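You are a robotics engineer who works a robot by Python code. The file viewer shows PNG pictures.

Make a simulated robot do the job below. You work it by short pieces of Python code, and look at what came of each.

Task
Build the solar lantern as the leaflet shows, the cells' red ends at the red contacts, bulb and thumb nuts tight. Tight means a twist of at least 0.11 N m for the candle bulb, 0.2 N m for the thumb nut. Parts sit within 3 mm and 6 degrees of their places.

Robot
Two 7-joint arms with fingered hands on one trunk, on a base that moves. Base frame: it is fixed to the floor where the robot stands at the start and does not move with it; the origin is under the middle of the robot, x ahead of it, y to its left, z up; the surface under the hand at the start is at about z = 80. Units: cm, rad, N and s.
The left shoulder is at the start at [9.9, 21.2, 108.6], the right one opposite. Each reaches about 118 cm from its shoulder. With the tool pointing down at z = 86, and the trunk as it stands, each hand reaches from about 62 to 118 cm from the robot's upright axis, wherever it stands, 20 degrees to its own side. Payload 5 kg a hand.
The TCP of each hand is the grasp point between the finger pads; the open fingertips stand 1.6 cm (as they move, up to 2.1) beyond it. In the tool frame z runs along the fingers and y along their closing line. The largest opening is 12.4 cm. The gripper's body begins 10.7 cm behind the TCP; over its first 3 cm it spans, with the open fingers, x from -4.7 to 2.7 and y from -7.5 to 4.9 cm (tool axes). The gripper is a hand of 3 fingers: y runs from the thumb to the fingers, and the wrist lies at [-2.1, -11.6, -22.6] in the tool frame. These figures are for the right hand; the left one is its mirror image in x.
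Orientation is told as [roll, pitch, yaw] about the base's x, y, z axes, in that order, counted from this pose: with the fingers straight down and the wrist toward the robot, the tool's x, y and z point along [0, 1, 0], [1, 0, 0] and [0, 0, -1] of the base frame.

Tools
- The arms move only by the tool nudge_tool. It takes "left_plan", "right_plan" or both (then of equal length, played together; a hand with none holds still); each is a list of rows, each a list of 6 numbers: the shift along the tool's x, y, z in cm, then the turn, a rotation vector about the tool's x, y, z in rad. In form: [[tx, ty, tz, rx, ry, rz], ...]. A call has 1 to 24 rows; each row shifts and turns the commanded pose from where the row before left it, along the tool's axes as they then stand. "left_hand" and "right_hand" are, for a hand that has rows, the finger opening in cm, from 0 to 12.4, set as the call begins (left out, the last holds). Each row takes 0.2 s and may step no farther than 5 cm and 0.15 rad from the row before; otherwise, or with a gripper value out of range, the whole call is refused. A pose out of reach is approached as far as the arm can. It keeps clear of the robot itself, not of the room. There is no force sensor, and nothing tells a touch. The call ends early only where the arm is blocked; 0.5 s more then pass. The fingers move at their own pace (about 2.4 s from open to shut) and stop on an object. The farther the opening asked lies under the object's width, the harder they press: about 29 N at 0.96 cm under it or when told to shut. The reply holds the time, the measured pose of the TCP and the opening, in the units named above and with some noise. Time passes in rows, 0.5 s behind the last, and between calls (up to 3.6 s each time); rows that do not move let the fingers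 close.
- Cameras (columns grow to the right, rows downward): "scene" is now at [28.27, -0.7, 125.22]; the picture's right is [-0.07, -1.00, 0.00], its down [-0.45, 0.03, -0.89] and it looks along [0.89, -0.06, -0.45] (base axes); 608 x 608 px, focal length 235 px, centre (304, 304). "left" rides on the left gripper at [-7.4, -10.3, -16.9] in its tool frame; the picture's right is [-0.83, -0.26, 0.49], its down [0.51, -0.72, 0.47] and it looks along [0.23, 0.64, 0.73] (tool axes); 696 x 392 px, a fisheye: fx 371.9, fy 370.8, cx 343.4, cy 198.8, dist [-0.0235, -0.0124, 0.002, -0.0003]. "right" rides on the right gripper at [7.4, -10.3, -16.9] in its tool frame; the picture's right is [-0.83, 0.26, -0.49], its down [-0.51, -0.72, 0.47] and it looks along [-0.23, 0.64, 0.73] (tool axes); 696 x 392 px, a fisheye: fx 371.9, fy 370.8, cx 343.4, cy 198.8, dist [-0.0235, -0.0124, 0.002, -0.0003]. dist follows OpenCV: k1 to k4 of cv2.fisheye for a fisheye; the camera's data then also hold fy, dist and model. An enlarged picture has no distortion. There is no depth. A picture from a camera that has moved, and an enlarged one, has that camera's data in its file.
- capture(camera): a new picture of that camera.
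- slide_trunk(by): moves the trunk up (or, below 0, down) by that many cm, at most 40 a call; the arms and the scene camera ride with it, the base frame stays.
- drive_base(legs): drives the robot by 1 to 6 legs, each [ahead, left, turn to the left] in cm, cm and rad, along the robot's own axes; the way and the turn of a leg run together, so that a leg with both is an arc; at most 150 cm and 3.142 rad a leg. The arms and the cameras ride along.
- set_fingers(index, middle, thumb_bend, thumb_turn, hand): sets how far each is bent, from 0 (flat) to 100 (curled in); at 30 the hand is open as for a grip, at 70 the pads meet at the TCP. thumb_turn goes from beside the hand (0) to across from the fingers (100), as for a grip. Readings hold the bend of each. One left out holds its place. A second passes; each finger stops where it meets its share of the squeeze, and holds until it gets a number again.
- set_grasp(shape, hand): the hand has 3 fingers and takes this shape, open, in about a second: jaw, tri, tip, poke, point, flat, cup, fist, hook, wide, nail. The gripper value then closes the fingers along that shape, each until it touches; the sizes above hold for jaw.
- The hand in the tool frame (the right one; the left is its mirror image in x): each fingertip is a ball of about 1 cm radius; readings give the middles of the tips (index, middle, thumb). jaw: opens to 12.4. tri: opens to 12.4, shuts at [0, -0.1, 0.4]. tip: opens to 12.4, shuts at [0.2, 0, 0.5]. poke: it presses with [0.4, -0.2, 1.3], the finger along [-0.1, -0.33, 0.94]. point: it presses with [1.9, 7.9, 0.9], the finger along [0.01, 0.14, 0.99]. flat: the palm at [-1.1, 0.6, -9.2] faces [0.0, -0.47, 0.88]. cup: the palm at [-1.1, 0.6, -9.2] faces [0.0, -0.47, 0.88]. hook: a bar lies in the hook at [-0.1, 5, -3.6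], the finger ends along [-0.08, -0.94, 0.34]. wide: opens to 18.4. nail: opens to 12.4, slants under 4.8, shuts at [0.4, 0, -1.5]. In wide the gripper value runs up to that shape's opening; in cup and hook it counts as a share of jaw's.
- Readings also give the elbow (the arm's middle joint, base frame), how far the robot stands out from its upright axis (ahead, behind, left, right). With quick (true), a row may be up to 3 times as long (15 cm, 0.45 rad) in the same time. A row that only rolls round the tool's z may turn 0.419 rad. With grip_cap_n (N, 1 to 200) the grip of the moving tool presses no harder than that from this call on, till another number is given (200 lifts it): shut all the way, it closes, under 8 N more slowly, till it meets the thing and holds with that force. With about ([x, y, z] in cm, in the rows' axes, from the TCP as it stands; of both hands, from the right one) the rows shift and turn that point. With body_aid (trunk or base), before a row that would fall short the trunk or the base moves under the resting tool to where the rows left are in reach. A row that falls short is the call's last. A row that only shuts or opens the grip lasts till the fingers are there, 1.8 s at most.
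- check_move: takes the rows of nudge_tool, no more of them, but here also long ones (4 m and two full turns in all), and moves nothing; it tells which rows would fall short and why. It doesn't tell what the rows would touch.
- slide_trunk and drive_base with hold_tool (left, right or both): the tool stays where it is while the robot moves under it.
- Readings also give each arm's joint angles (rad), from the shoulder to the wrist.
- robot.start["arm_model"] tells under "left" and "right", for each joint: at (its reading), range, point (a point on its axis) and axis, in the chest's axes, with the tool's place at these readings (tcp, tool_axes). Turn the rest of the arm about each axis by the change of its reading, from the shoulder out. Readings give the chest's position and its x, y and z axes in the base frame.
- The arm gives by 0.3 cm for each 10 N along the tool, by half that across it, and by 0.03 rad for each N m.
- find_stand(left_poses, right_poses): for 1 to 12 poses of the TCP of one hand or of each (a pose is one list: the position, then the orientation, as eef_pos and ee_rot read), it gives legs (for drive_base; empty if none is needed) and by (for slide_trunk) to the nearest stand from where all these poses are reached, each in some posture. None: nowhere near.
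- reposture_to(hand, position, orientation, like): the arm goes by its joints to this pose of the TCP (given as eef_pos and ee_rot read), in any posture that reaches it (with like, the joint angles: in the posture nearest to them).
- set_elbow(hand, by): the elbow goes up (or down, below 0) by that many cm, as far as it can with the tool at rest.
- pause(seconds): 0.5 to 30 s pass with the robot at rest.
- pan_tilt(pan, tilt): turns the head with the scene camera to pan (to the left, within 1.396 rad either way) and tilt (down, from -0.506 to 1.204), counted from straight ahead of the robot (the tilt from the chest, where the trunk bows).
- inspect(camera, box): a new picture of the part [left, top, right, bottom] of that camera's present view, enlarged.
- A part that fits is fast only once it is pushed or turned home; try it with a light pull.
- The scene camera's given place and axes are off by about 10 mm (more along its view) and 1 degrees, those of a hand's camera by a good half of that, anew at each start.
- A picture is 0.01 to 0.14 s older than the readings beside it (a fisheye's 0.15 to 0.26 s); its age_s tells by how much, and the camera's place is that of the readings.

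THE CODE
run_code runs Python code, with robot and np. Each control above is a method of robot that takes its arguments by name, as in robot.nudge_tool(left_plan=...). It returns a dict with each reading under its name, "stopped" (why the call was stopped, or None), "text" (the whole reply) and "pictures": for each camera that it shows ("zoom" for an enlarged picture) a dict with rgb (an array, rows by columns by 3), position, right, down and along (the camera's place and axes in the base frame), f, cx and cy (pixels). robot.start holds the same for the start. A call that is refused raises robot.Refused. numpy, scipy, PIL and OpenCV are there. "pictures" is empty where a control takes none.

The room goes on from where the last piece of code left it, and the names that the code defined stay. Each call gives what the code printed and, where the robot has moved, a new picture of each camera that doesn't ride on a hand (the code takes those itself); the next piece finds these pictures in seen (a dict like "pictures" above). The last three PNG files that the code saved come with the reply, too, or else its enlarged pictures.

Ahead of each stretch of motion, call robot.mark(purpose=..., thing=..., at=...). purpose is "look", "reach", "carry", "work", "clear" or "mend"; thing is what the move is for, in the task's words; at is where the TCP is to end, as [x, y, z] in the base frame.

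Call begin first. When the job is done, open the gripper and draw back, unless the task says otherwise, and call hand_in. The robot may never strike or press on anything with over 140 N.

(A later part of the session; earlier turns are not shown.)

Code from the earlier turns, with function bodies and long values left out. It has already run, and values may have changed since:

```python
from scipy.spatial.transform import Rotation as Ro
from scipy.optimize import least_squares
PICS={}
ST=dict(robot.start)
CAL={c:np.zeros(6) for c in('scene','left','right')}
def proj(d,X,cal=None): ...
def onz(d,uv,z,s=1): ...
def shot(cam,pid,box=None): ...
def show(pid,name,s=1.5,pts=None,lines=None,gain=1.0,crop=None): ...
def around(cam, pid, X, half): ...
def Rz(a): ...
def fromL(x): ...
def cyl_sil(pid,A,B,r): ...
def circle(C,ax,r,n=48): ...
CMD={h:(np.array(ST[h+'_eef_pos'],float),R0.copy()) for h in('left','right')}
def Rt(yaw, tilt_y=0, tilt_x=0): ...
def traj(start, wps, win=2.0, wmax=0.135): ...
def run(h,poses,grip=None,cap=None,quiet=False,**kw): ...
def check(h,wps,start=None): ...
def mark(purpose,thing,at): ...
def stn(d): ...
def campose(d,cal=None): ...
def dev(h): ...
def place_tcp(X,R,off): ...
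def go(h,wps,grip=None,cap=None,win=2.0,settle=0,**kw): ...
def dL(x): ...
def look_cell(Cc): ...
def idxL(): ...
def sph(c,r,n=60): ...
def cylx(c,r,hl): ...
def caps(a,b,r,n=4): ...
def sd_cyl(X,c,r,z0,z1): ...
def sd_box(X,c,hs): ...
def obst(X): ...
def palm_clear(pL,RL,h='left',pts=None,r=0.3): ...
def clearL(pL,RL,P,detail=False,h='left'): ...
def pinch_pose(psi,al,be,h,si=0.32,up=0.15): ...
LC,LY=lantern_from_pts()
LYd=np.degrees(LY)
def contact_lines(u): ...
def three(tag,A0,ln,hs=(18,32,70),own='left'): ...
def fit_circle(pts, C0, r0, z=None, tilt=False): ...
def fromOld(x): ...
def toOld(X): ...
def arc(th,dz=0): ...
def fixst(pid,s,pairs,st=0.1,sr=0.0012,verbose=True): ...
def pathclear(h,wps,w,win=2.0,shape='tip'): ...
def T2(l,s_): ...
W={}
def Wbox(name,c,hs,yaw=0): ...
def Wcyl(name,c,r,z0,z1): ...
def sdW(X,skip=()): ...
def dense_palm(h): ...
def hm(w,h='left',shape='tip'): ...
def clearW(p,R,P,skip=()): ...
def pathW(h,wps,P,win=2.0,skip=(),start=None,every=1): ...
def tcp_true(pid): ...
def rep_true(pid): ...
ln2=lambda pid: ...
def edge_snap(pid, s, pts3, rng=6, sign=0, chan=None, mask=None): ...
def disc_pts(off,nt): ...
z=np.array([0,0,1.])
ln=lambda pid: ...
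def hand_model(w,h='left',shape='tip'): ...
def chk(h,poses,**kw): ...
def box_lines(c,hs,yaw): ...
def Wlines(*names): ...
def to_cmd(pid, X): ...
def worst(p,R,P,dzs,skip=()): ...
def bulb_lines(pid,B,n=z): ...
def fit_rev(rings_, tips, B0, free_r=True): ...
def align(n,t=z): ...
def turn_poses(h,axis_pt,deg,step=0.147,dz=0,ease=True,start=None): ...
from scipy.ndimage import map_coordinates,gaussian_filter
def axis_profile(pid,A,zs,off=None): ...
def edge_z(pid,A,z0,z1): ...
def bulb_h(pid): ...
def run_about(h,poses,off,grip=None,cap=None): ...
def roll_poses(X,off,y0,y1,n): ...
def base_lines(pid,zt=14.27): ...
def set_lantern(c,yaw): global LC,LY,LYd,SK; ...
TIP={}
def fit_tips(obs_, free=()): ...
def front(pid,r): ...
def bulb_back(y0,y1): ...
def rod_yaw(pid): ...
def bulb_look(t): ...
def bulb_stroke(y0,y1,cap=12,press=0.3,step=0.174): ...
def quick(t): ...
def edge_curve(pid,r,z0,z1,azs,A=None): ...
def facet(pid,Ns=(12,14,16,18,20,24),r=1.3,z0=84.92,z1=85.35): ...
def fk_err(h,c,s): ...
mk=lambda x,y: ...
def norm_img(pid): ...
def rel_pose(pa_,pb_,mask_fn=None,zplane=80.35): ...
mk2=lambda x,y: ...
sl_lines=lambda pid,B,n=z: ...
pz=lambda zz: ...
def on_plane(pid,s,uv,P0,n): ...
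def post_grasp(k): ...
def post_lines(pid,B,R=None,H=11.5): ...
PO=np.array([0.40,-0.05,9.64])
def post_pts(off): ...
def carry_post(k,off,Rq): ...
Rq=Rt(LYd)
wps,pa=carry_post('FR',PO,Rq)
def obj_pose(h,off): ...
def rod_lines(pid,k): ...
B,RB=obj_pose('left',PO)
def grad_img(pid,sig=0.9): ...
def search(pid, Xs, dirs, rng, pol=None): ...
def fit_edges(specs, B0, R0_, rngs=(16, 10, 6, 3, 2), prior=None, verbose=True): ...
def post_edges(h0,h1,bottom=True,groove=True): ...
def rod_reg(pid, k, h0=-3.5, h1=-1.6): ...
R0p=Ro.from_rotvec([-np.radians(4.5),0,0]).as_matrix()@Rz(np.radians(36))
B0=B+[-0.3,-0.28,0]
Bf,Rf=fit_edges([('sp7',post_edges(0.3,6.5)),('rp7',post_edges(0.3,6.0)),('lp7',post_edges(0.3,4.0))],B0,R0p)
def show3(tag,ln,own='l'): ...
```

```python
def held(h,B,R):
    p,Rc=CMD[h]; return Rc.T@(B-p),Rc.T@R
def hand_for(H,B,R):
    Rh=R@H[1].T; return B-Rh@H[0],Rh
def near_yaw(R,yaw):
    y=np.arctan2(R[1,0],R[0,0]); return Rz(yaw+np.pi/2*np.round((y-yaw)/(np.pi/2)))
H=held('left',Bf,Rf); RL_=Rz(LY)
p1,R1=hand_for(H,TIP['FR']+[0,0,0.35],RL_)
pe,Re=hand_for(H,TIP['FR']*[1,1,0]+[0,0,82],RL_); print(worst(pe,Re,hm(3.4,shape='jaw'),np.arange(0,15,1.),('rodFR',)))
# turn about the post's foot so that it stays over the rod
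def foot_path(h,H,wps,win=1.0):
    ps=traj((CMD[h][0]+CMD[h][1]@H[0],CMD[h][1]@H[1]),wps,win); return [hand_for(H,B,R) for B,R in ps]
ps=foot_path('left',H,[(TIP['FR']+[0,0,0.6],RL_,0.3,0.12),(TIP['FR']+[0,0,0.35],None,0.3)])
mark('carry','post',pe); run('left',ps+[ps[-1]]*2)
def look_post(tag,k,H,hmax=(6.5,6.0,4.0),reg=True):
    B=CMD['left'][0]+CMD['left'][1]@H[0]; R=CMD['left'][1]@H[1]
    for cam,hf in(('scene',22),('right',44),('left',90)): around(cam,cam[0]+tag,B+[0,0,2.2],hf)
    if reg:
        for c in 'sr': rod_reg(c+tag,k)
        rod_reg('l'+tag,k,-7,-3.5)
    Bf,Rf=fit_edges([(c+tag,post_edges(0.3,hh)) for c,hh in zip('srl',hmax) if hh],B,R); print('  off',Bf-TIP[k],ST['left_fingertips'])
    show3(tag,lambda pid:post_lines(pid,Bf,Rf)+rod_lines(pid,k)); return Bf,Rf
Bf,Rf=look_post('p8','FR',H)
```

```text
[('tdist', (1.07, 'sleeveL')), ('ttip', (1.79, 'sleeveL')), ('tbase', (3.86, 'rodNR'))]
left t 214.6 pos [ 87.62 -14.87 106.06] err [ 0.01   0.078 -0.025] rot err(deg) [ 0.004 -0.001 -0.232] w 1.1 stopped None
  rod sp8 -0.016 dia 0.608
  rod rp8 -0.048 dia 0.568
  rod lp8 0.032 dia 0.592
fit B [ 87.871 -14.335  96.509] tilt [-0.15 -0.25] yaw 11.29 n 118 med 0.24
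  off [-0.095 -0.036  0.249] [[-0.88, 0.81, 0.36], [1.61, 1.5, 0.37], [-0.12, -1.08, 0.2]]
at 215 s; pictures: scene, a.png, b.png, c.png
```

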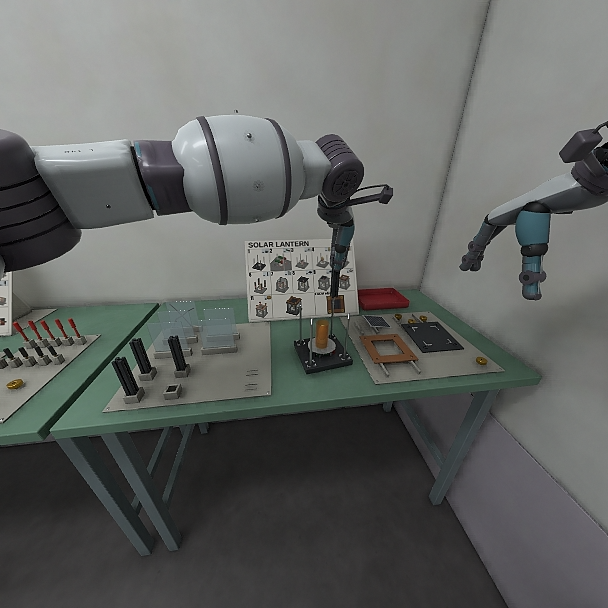

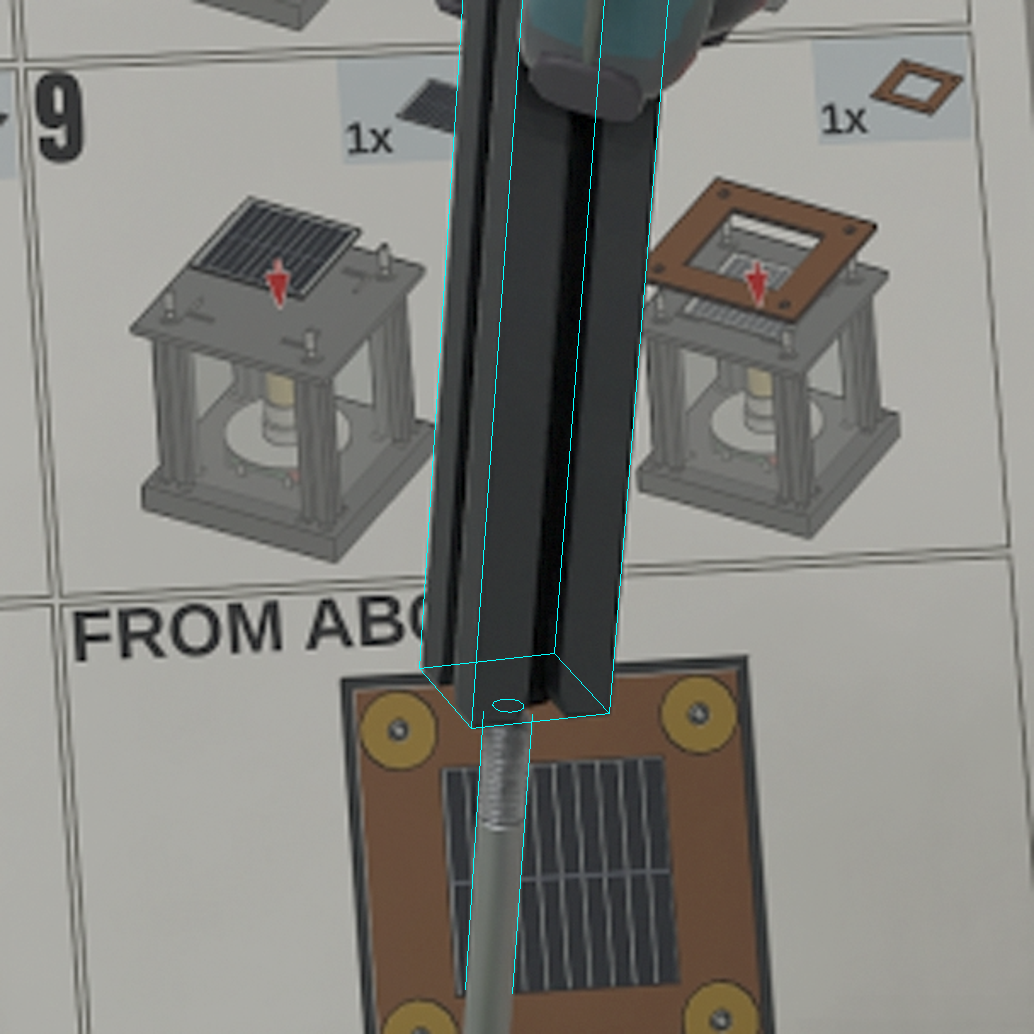

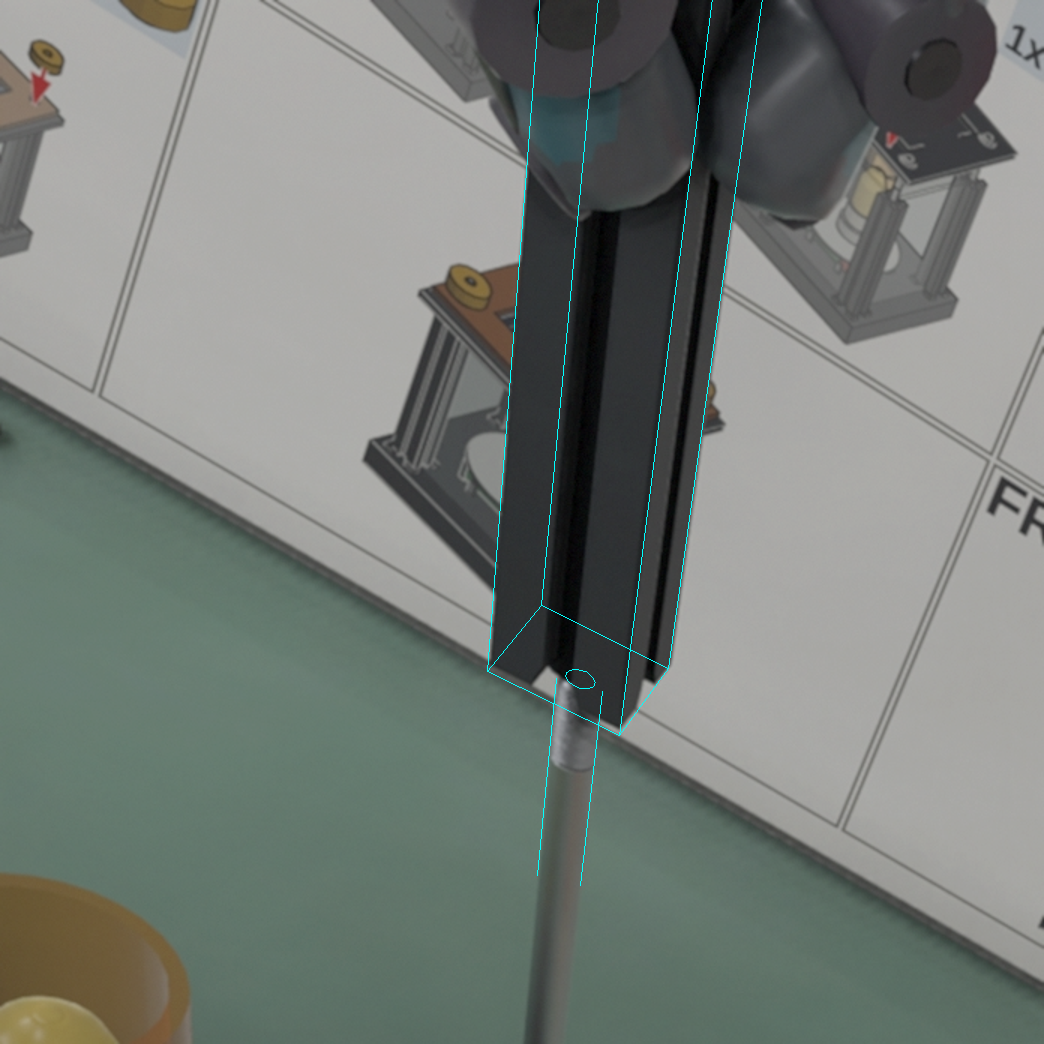

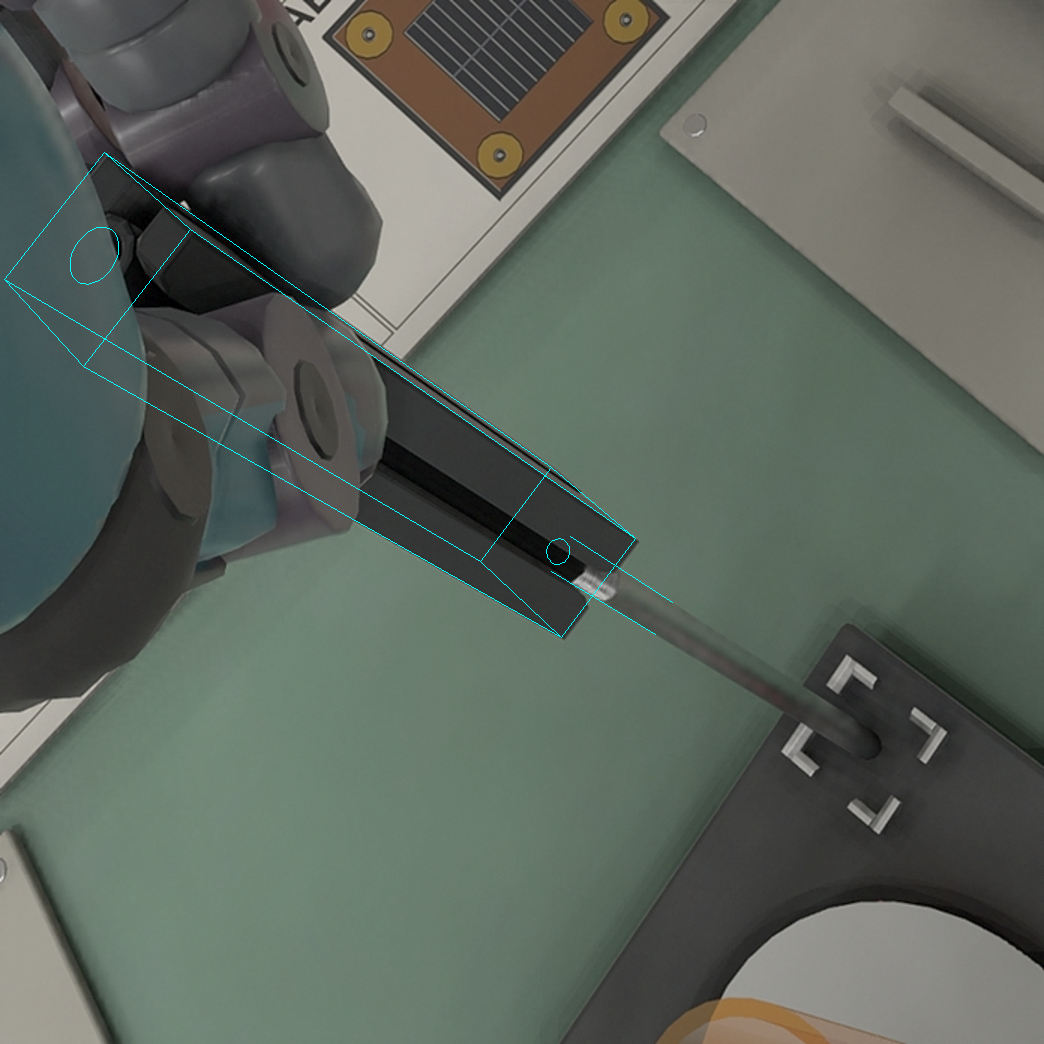

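```python
H=held('left',Bf,Rf)
ps=foot_path('left',H,[(TIP['FR']+[0,0,0.15],RL_,0.12,0.03),(TIP['FR']+[0,0,-0.5],None,0.25),(TIP['FR']+[0,0,-1.5],None,0.5)])
mark('carry','post',pe); run('left',ps+[ps[-1]])
dev('left')
Bf,Rf=look_post('p9','FR',H,reg=False)
```

```text
left t 216.4 pos [ 87.68 -14.83 104.41] err [-0.066  0.046  0.071] rot err(deg) [ 0.022 -0.143 -0.259] w 0.93 stopped None
  dev left [ 87.788 -14.825 104.299] off [ 0.042  0.051 -0.04 ] [ 0.048 -0.189 -0.283]
fit B [ 88.155 -14.307  94.707] tilt [-0.84  0.43] yaw 12.8 n 111 med 0.25
  off [ 0.189 -0.009 -1.553] [[-0.77, 0.66, 0.35], [1.44, 1.53, 0.4], [-0.01, -1.27, 0.2]]
at 216 s; pictures: scene, a.png, b.png, c.png
```

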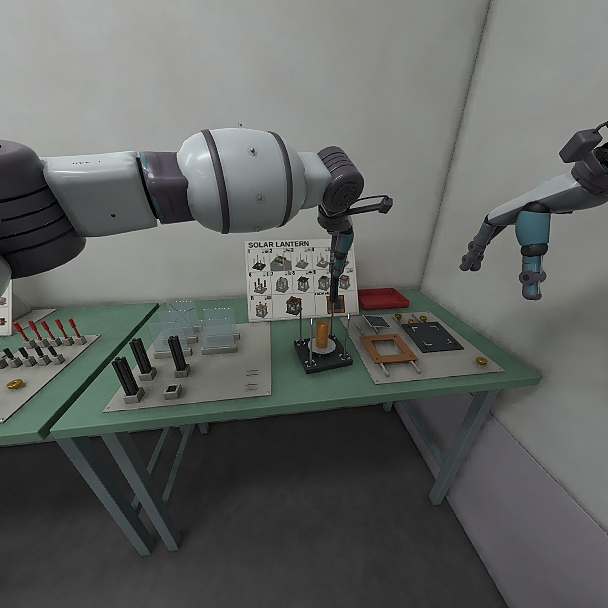

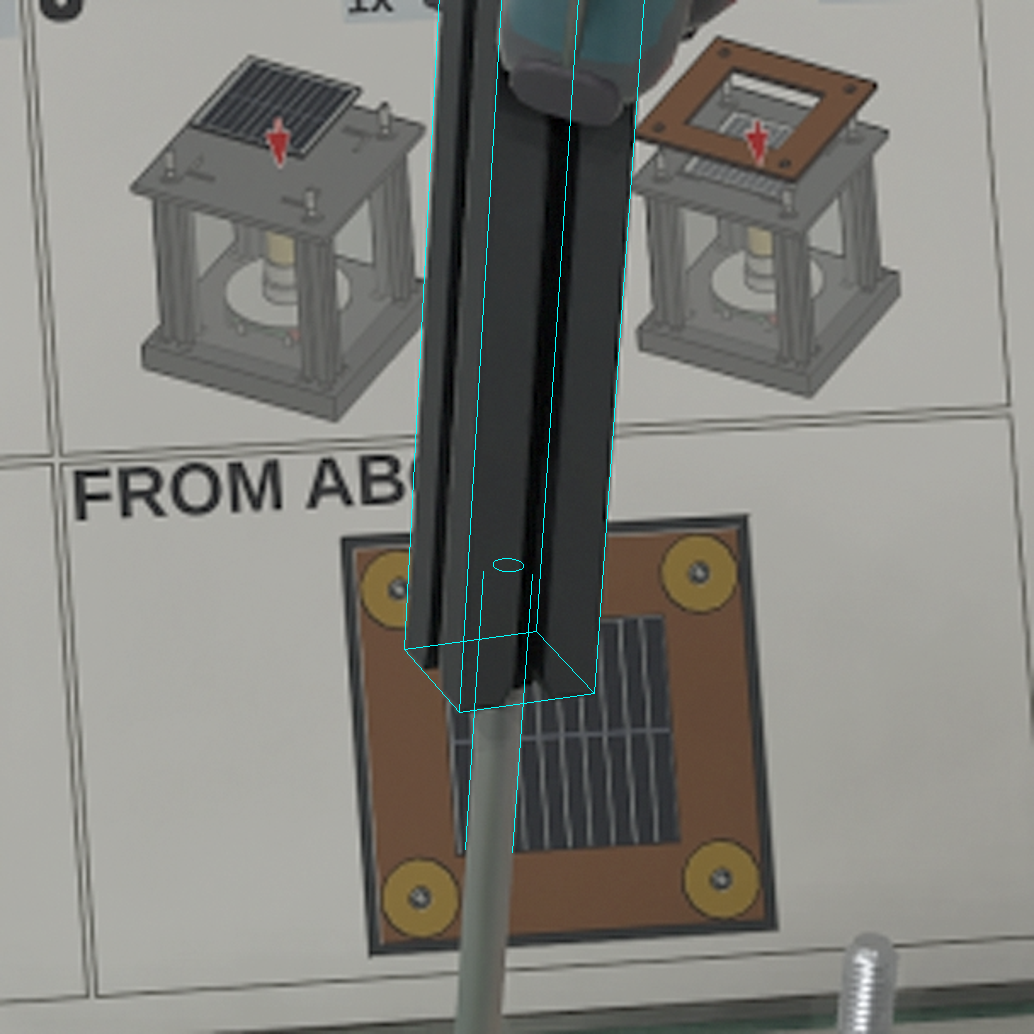

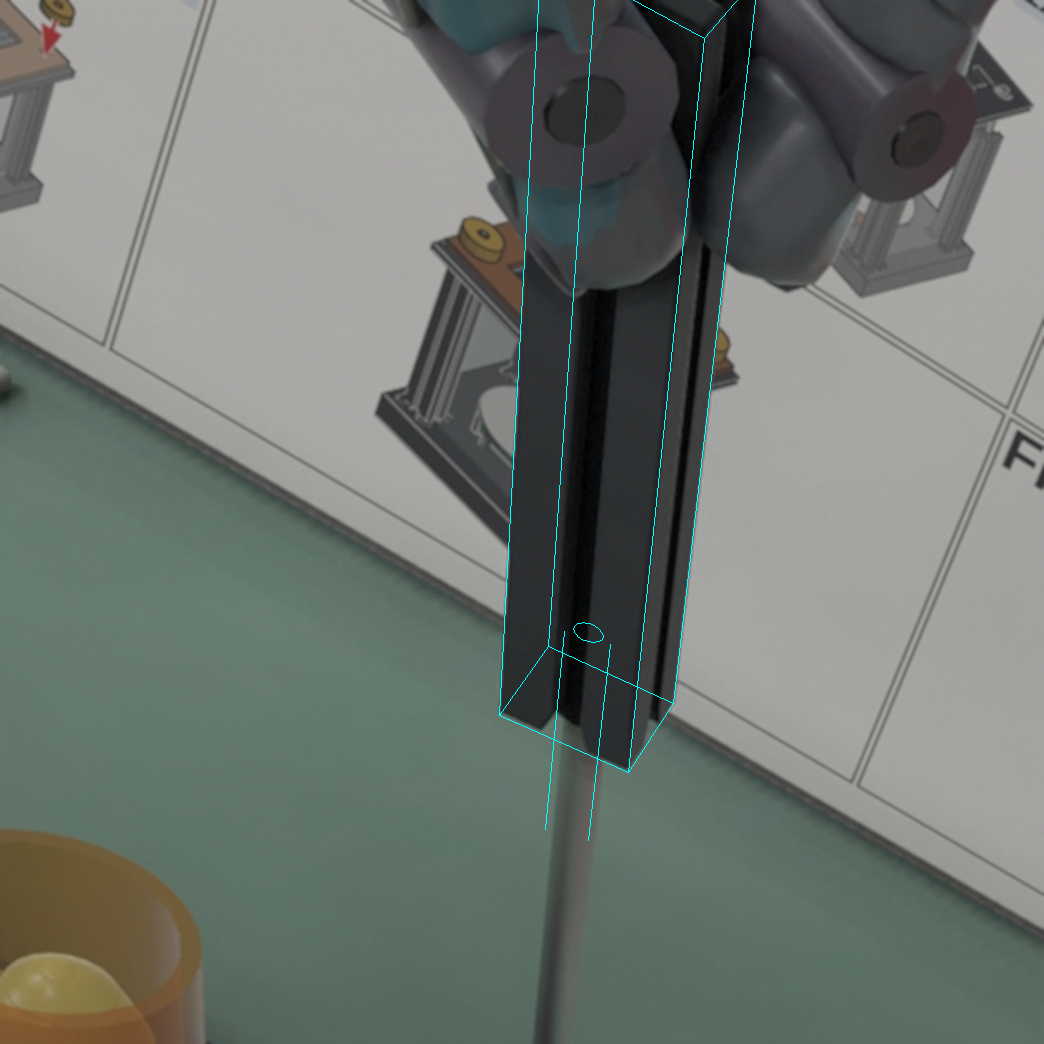

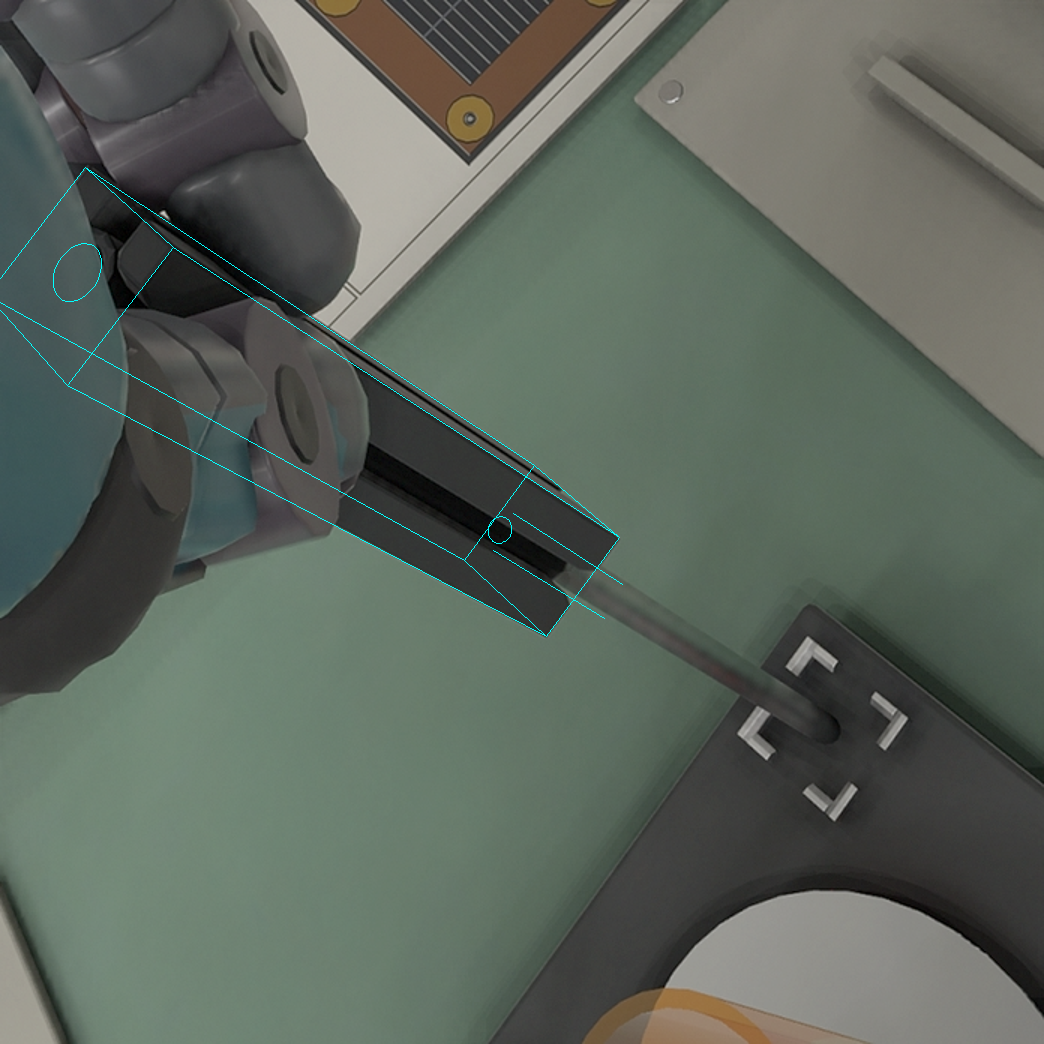

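```python
import inspect as _ins
shot('scene','s0'); show('s0','a.png',s=1.5)
shot('right','r0'); show('r0','b.png',s=1.5)
shot('left','l0'); show('l0','c.png',s=1.5)
```

```text
at 216 s; pictures: a.png, b.png, c.png
```

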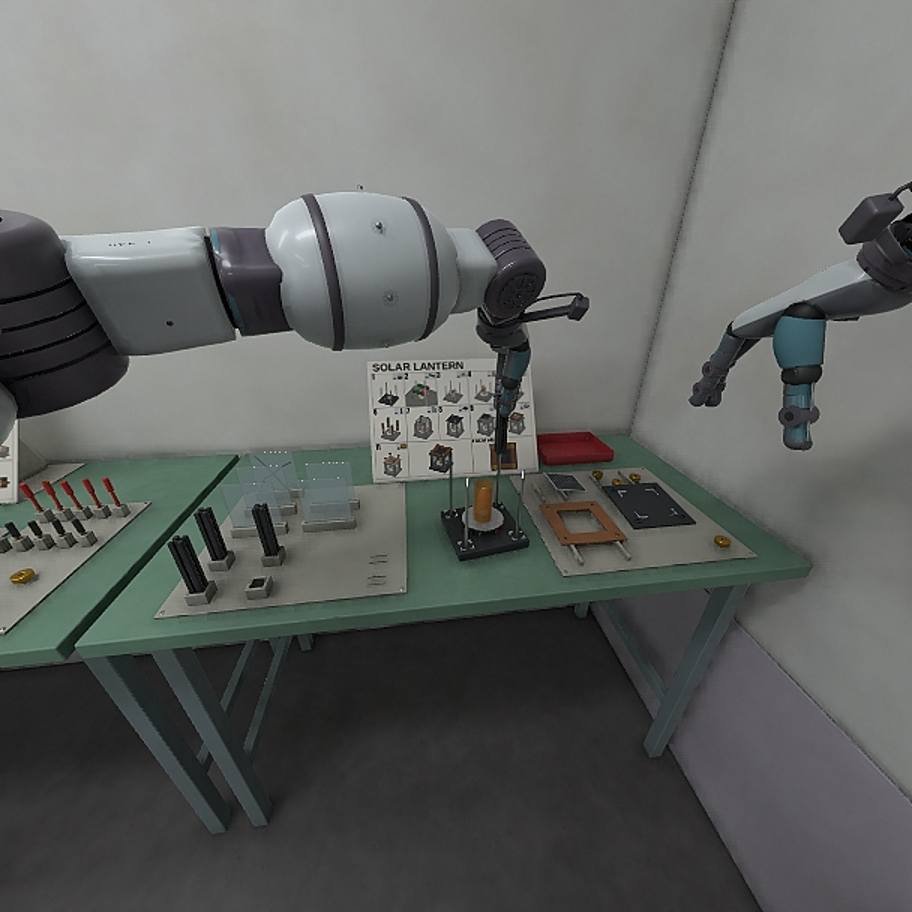

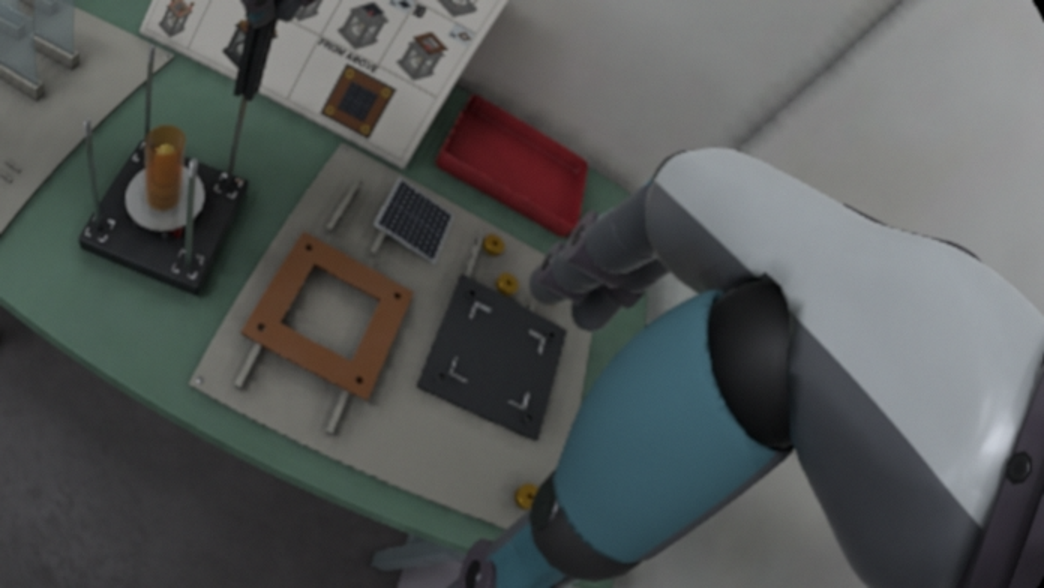

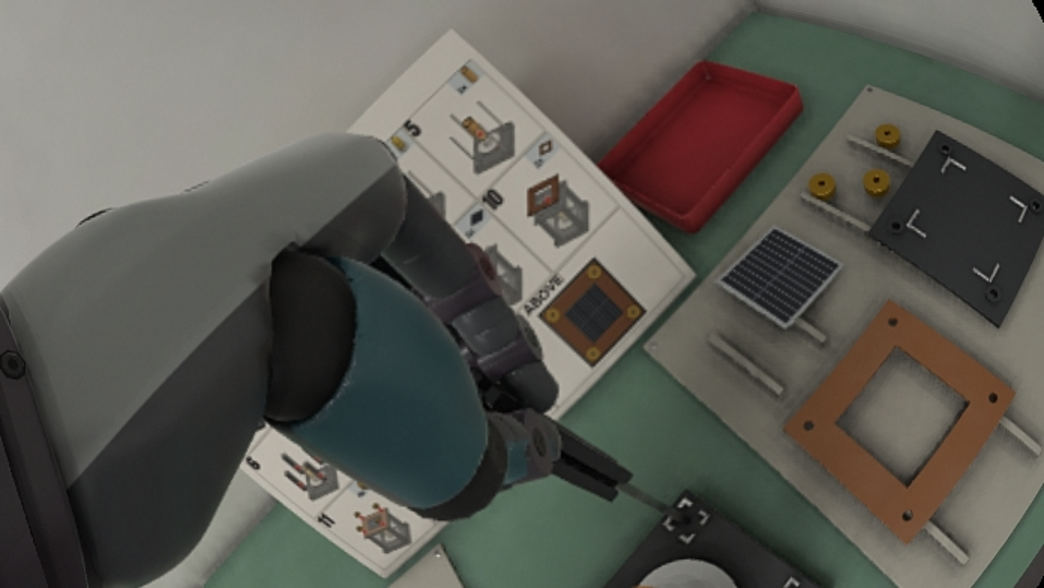

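```python
B=CMD['left'][0]+CMD['left'][1]@H[0]; R=CMD['left'][1]@H[1]; print(B,B-TIP['FR'],R)
Bf=TIP['FR']*[1,1,0]+[0,0,82.0]
p,Rh=hand_for(H,Bf,RL_); print(p)
for w in (1.3,3.4,4.5):
    print(w,worst(p,Rh,hm(w,shape='jaw'),[0,1,2,3,4,5,6]))
dev('left')
```

```text
[ 87.966 -14.299  94.76 ] [ 0.   0.  -1.5] [[ 0.975 -0.223  0.   ]
 [ 0.223  0.975 -0.   ]
 [-0.    -0.     1.   ]]
[ 87.746 -14.876  91.579]
1.3 [('ttip', (0.44, 'rodFR')), ('tdist', (0.52, 'rodFR')), ('mid', (0.61, 'rodFR'))]
3.4 [('tdist', (1.19, 'sleeveL')), ('ttip', (1.46, 'rodFR')), ('mid', (1.54, 'rodFR'))]
4.5 [('tdist', (0.99, 'sleeveL')), ('ttip', (1.45, 'sleeveL')), ('mid', (2.07, 'rodFR'))]
  dev left [ 87.788 -14.825 104.299] off [ 0.042  0.051 -0.04 ] [ 0.048 -0.189 -0.283]
at 216 s; pictures: none, as the robot has not moved
```

```python
mark('carry','post on far right rod',p)
ps=foot_path('left',H,[(Bf+[0,0,10.5],RL_,1.2),(Bf+[0,0,2.5],RL_,2.0),(Bf+[0,0,0.9],RL_,1.0)])
print(len(ps))
run('left',ps+[ps[-1]]*2); dev('left')
B=CMD['left'][0]+CMD['left'][1]@H[0]; R=CMD['left'][1]@H[1]
three('p1',B+[0,0,1],lambda pid:post_lines(pid,B,R),hs=(20,36,70))
```

```text
9
left t 218.6 pos [ 87.56 -14.88  92.44] err [-0.186 -0.004 -0.039] rot err(deg) [ 0.229 -0.254 -0.299] w 0.9 stopped None
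  dev left [ 87.536 -14.885  92.499] off [-0.21  -0.009  0.02 ] [ 0.121 -0.204 -0.328]
at 219 s; pictures: scene, a.png, b.png, c.png
```

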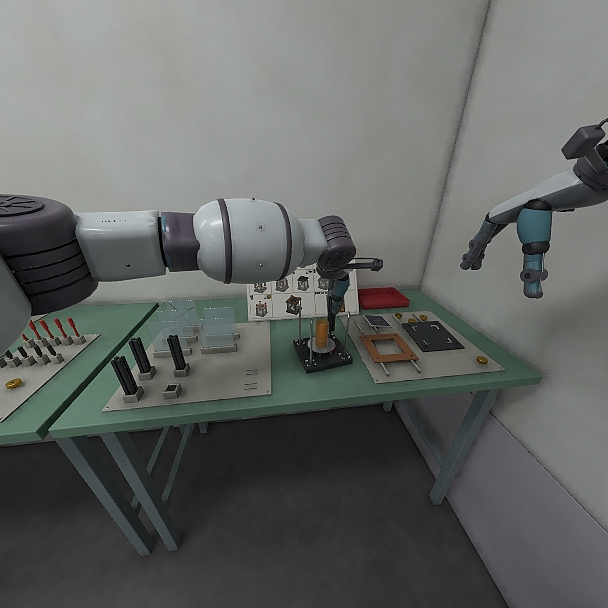

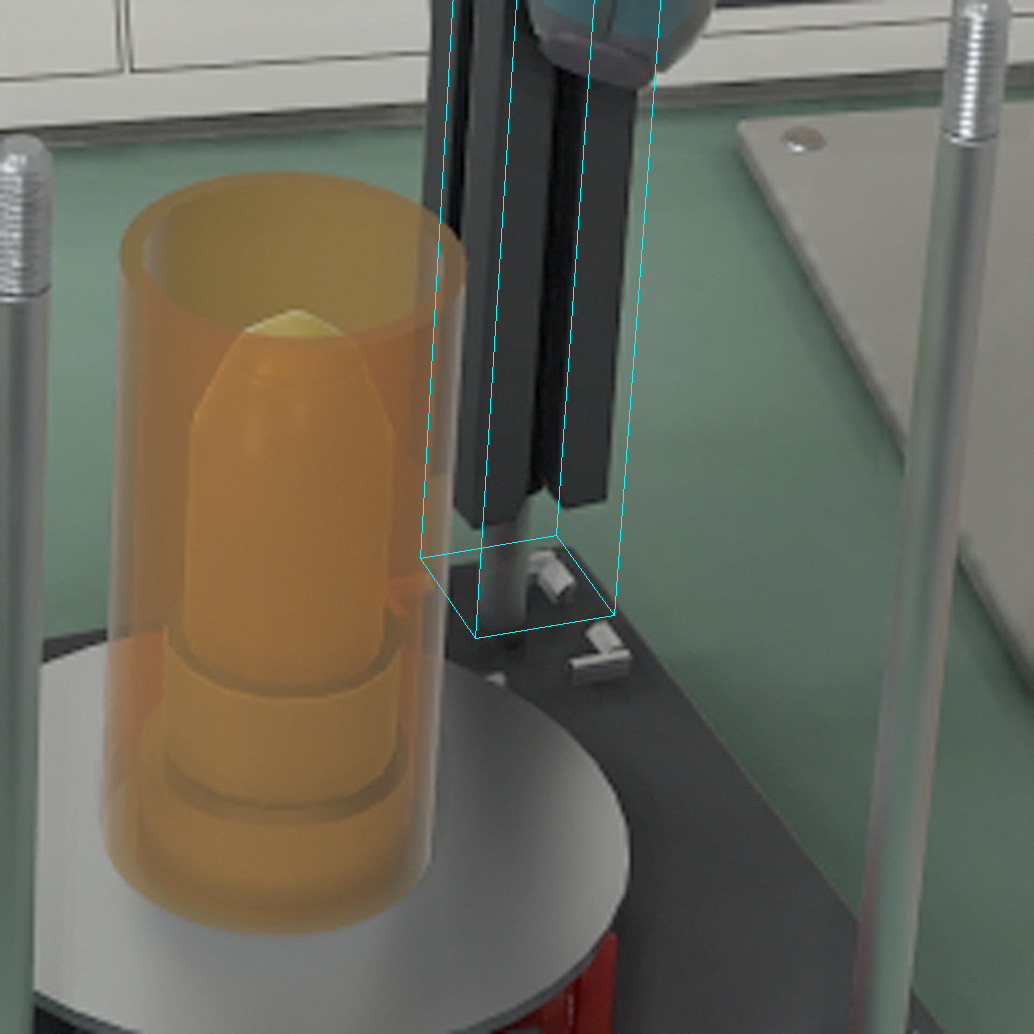

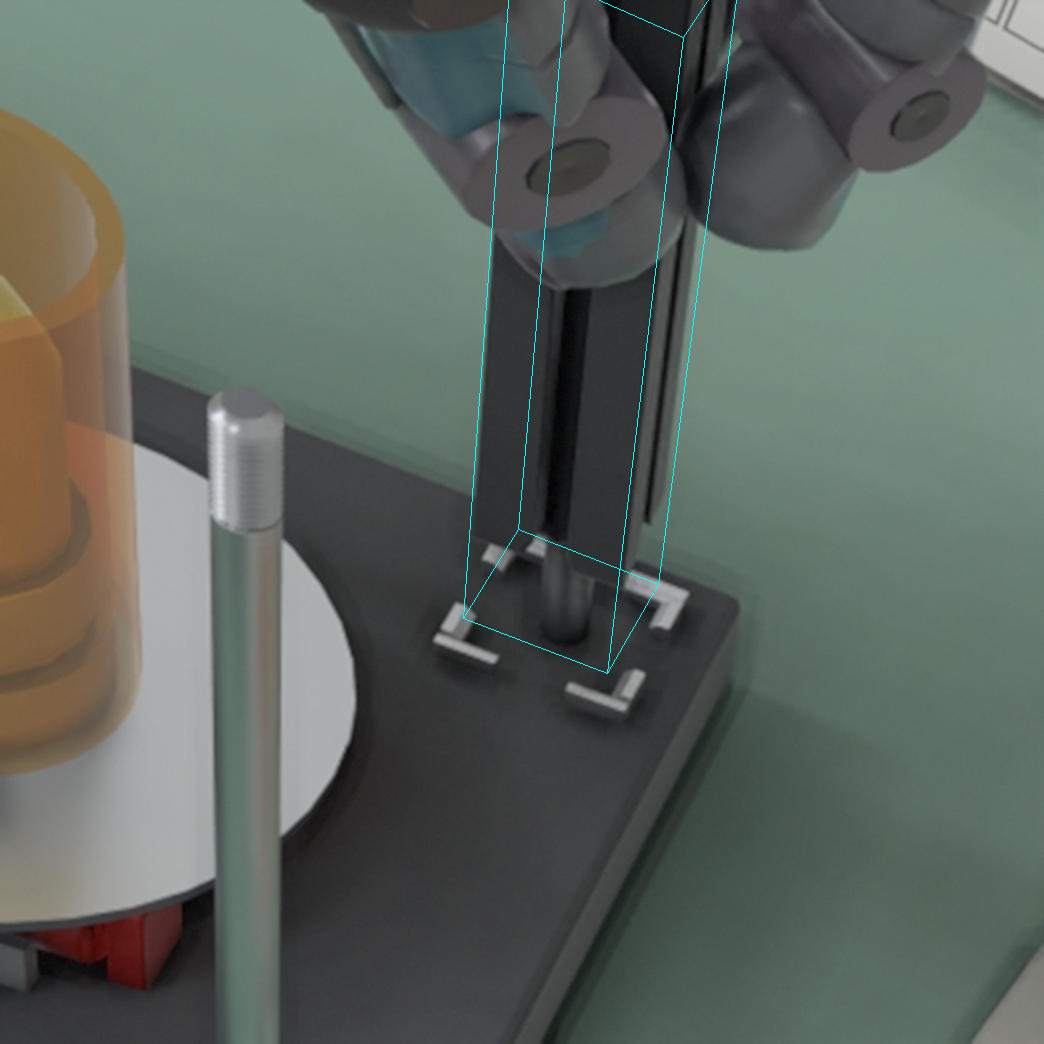

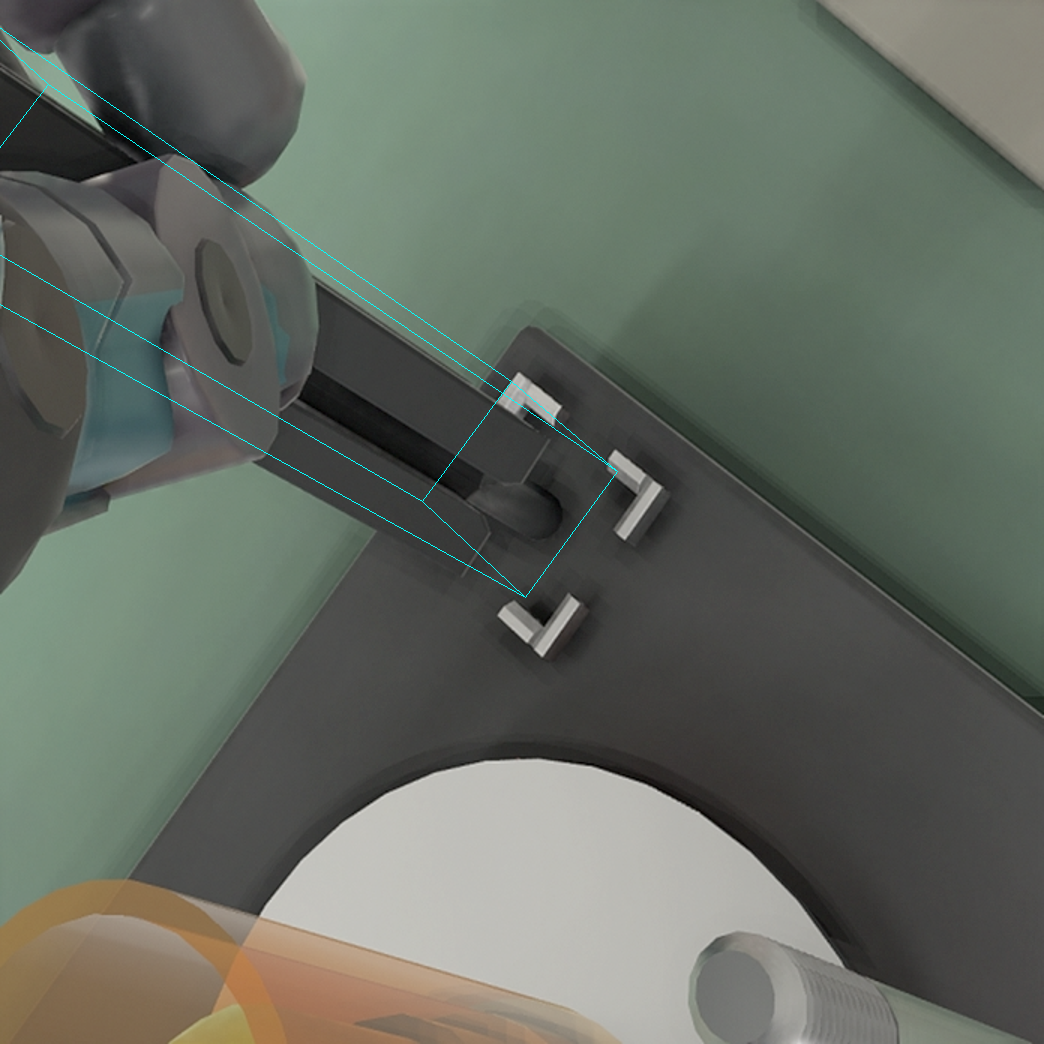

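```python
print(ST['left_fingertips'],ST['left_bend'])
around('scene','sL',fromL([0,0,7]),42); around('right','rL',fromL([0,0,7]),75)
show('sL','a.png',s=1.7,gain=1.4,lines=base_lines('sL')); show('rL','b.png',s=1.5,gain=1.4,lines=base_lines('rL'))
Bf1,Rf1=fit_edges([(c+'p1',post_edges(0.3,hh)) for c,hh in zip('srl',(5,4.5,3))],B+[0,0.1,1.1],R)
show('lp1','c.png',s=1.5,gain=1.4,lines=post_lines('lp1',Bf1,Rf1))
```

```text
[[-0.92, 0.69, 0.35], [1.59, 1.55, 0.43], [-0.18, -1.11, 0.15]] [71.0, 66.0, 68.0, 100.0]
fit B [ 88.015 -14.072  83.764] tilt [-0.1  -0.08] yaw 17.45 n 109 med 0.24
at 219 s; pictures: a.png, b.png, c.png
```

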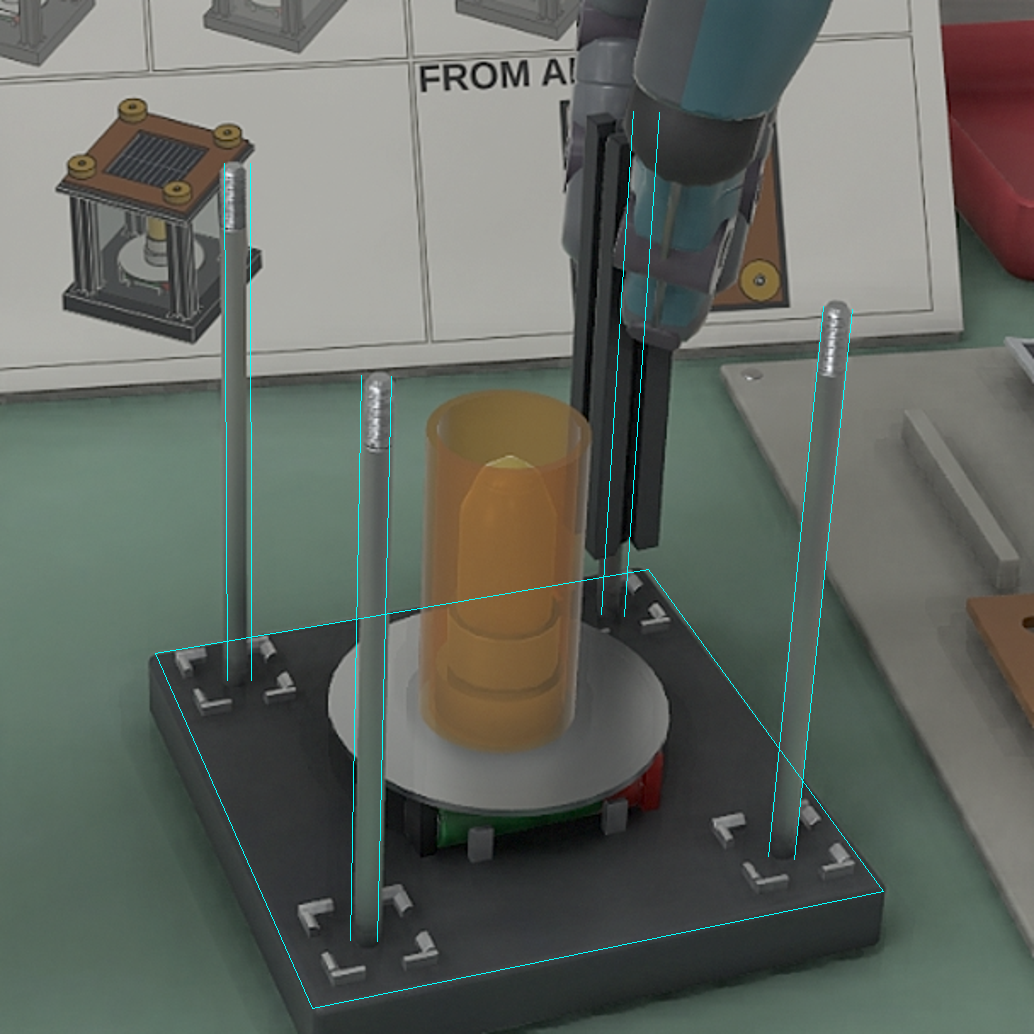

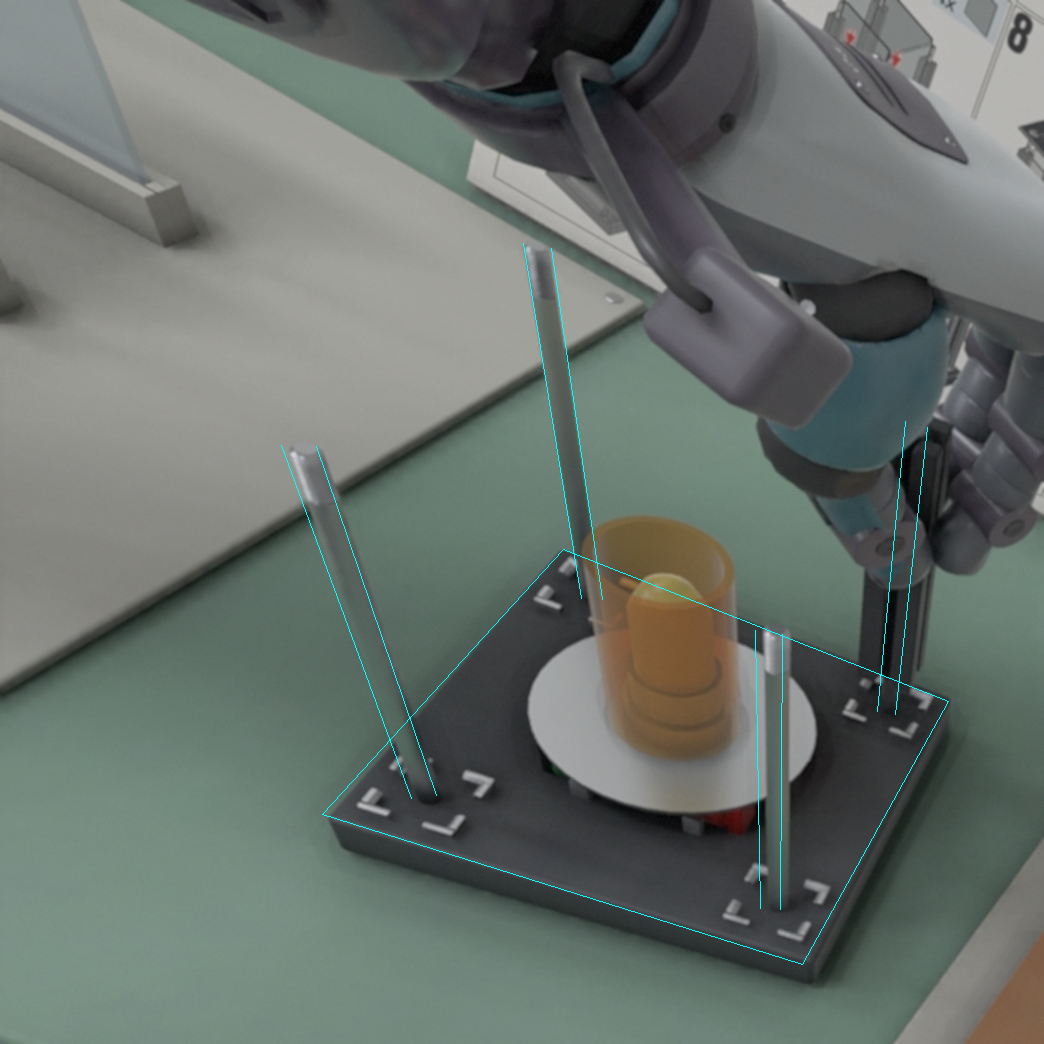

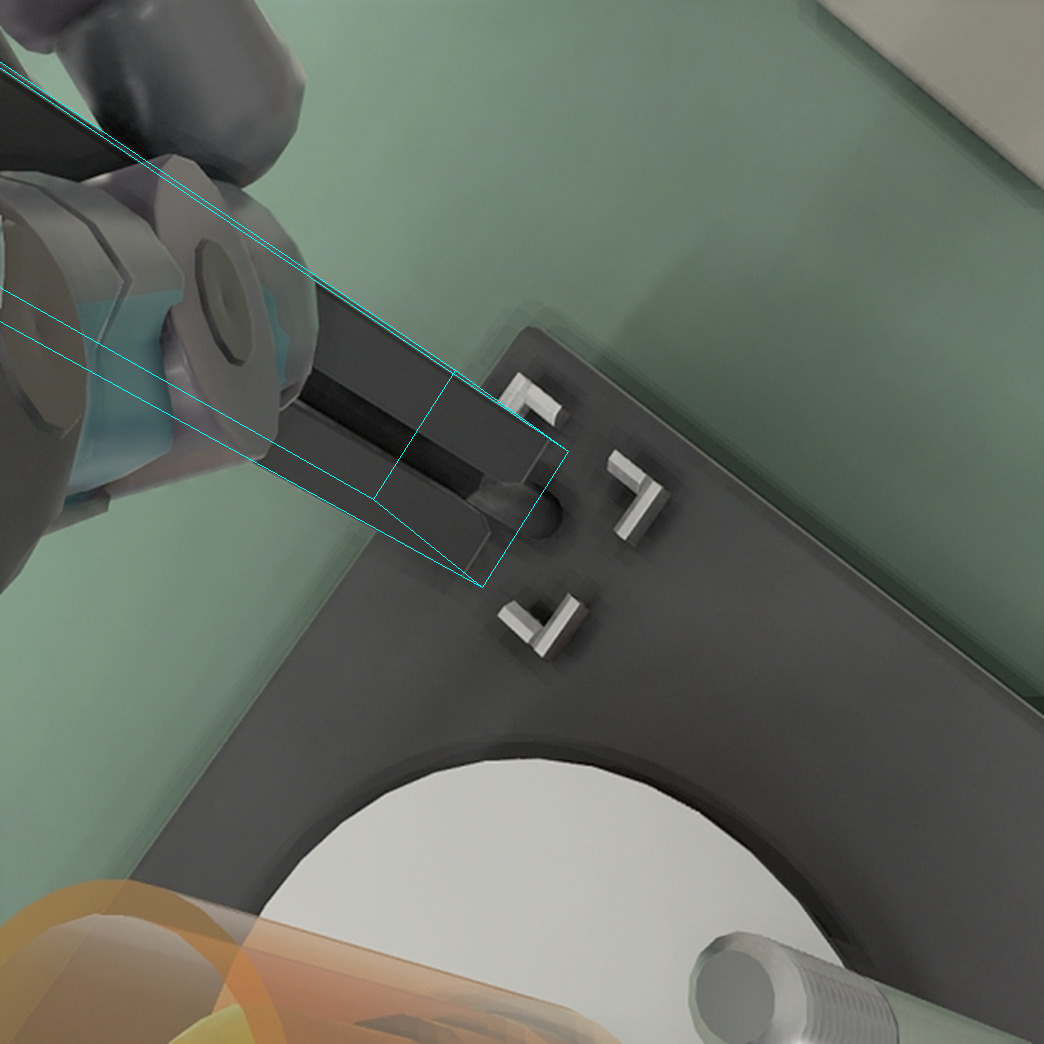

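```python
print(onz('lp1',(549,440),84.3,1.5),onz('lp1',(463,575),84.3,1.5))
Bn=np.array([*TIP['FR'][:2],84.25]); H=held('left',Bn,Rz(np.radians(17.3)))
p,Rh=hand_for(H,Bf,RL_); print(p)
for w in (1.3,3.4): print(w,worst(p,Rh,hm(w,shape='jaw'),[0,1,2,3,4,5,6]))
mark('carry','post on far right rod',p)
ps=foot_path('left',H,[(Bf+[0,0,1.0],RL_,0.7),(Bf+[0,0,-0.15],RL_,0.4)])
print(len(ps))
run('left',ps+[ps[-1]]*2); dev('left')
B=Bf; R=RL_
three('p1',B+[0,0,1],lambda pid:post_lines(pid,B,R),hs=(20,36,70))
```

```text
[ 87.41  -15.191  84.3  ] [ 86.884 -13.501  84.3  ]
[ 87.702 -14.858  90.229]
1.3 [('ttip', (0.44, 'rodFR')), ('tdist', (0.52, 'rodFR')), ('mid', (0.61, 'rodFR'))]
3.4 [('tdist', (0.18, 'sleeveL')), ('ttip', (1.46, 'rodFR')), ('mid', (1.54, 'rodFR'))]
6
left t 220.3 pos [ 87.63 -14.99  90.17] err [-0.072 -0.132  0.091] rot err(deg) [ 0.011 -0.325 -0.097] w 0.86 stopped None
  dev left [ 87.603 -14.995  90.265] off [-0.099 -0.138  0.186] [ 0.094 -0.411 -0.125]
at 220 s; pictures: scene, a.png, b.png, c.png
```

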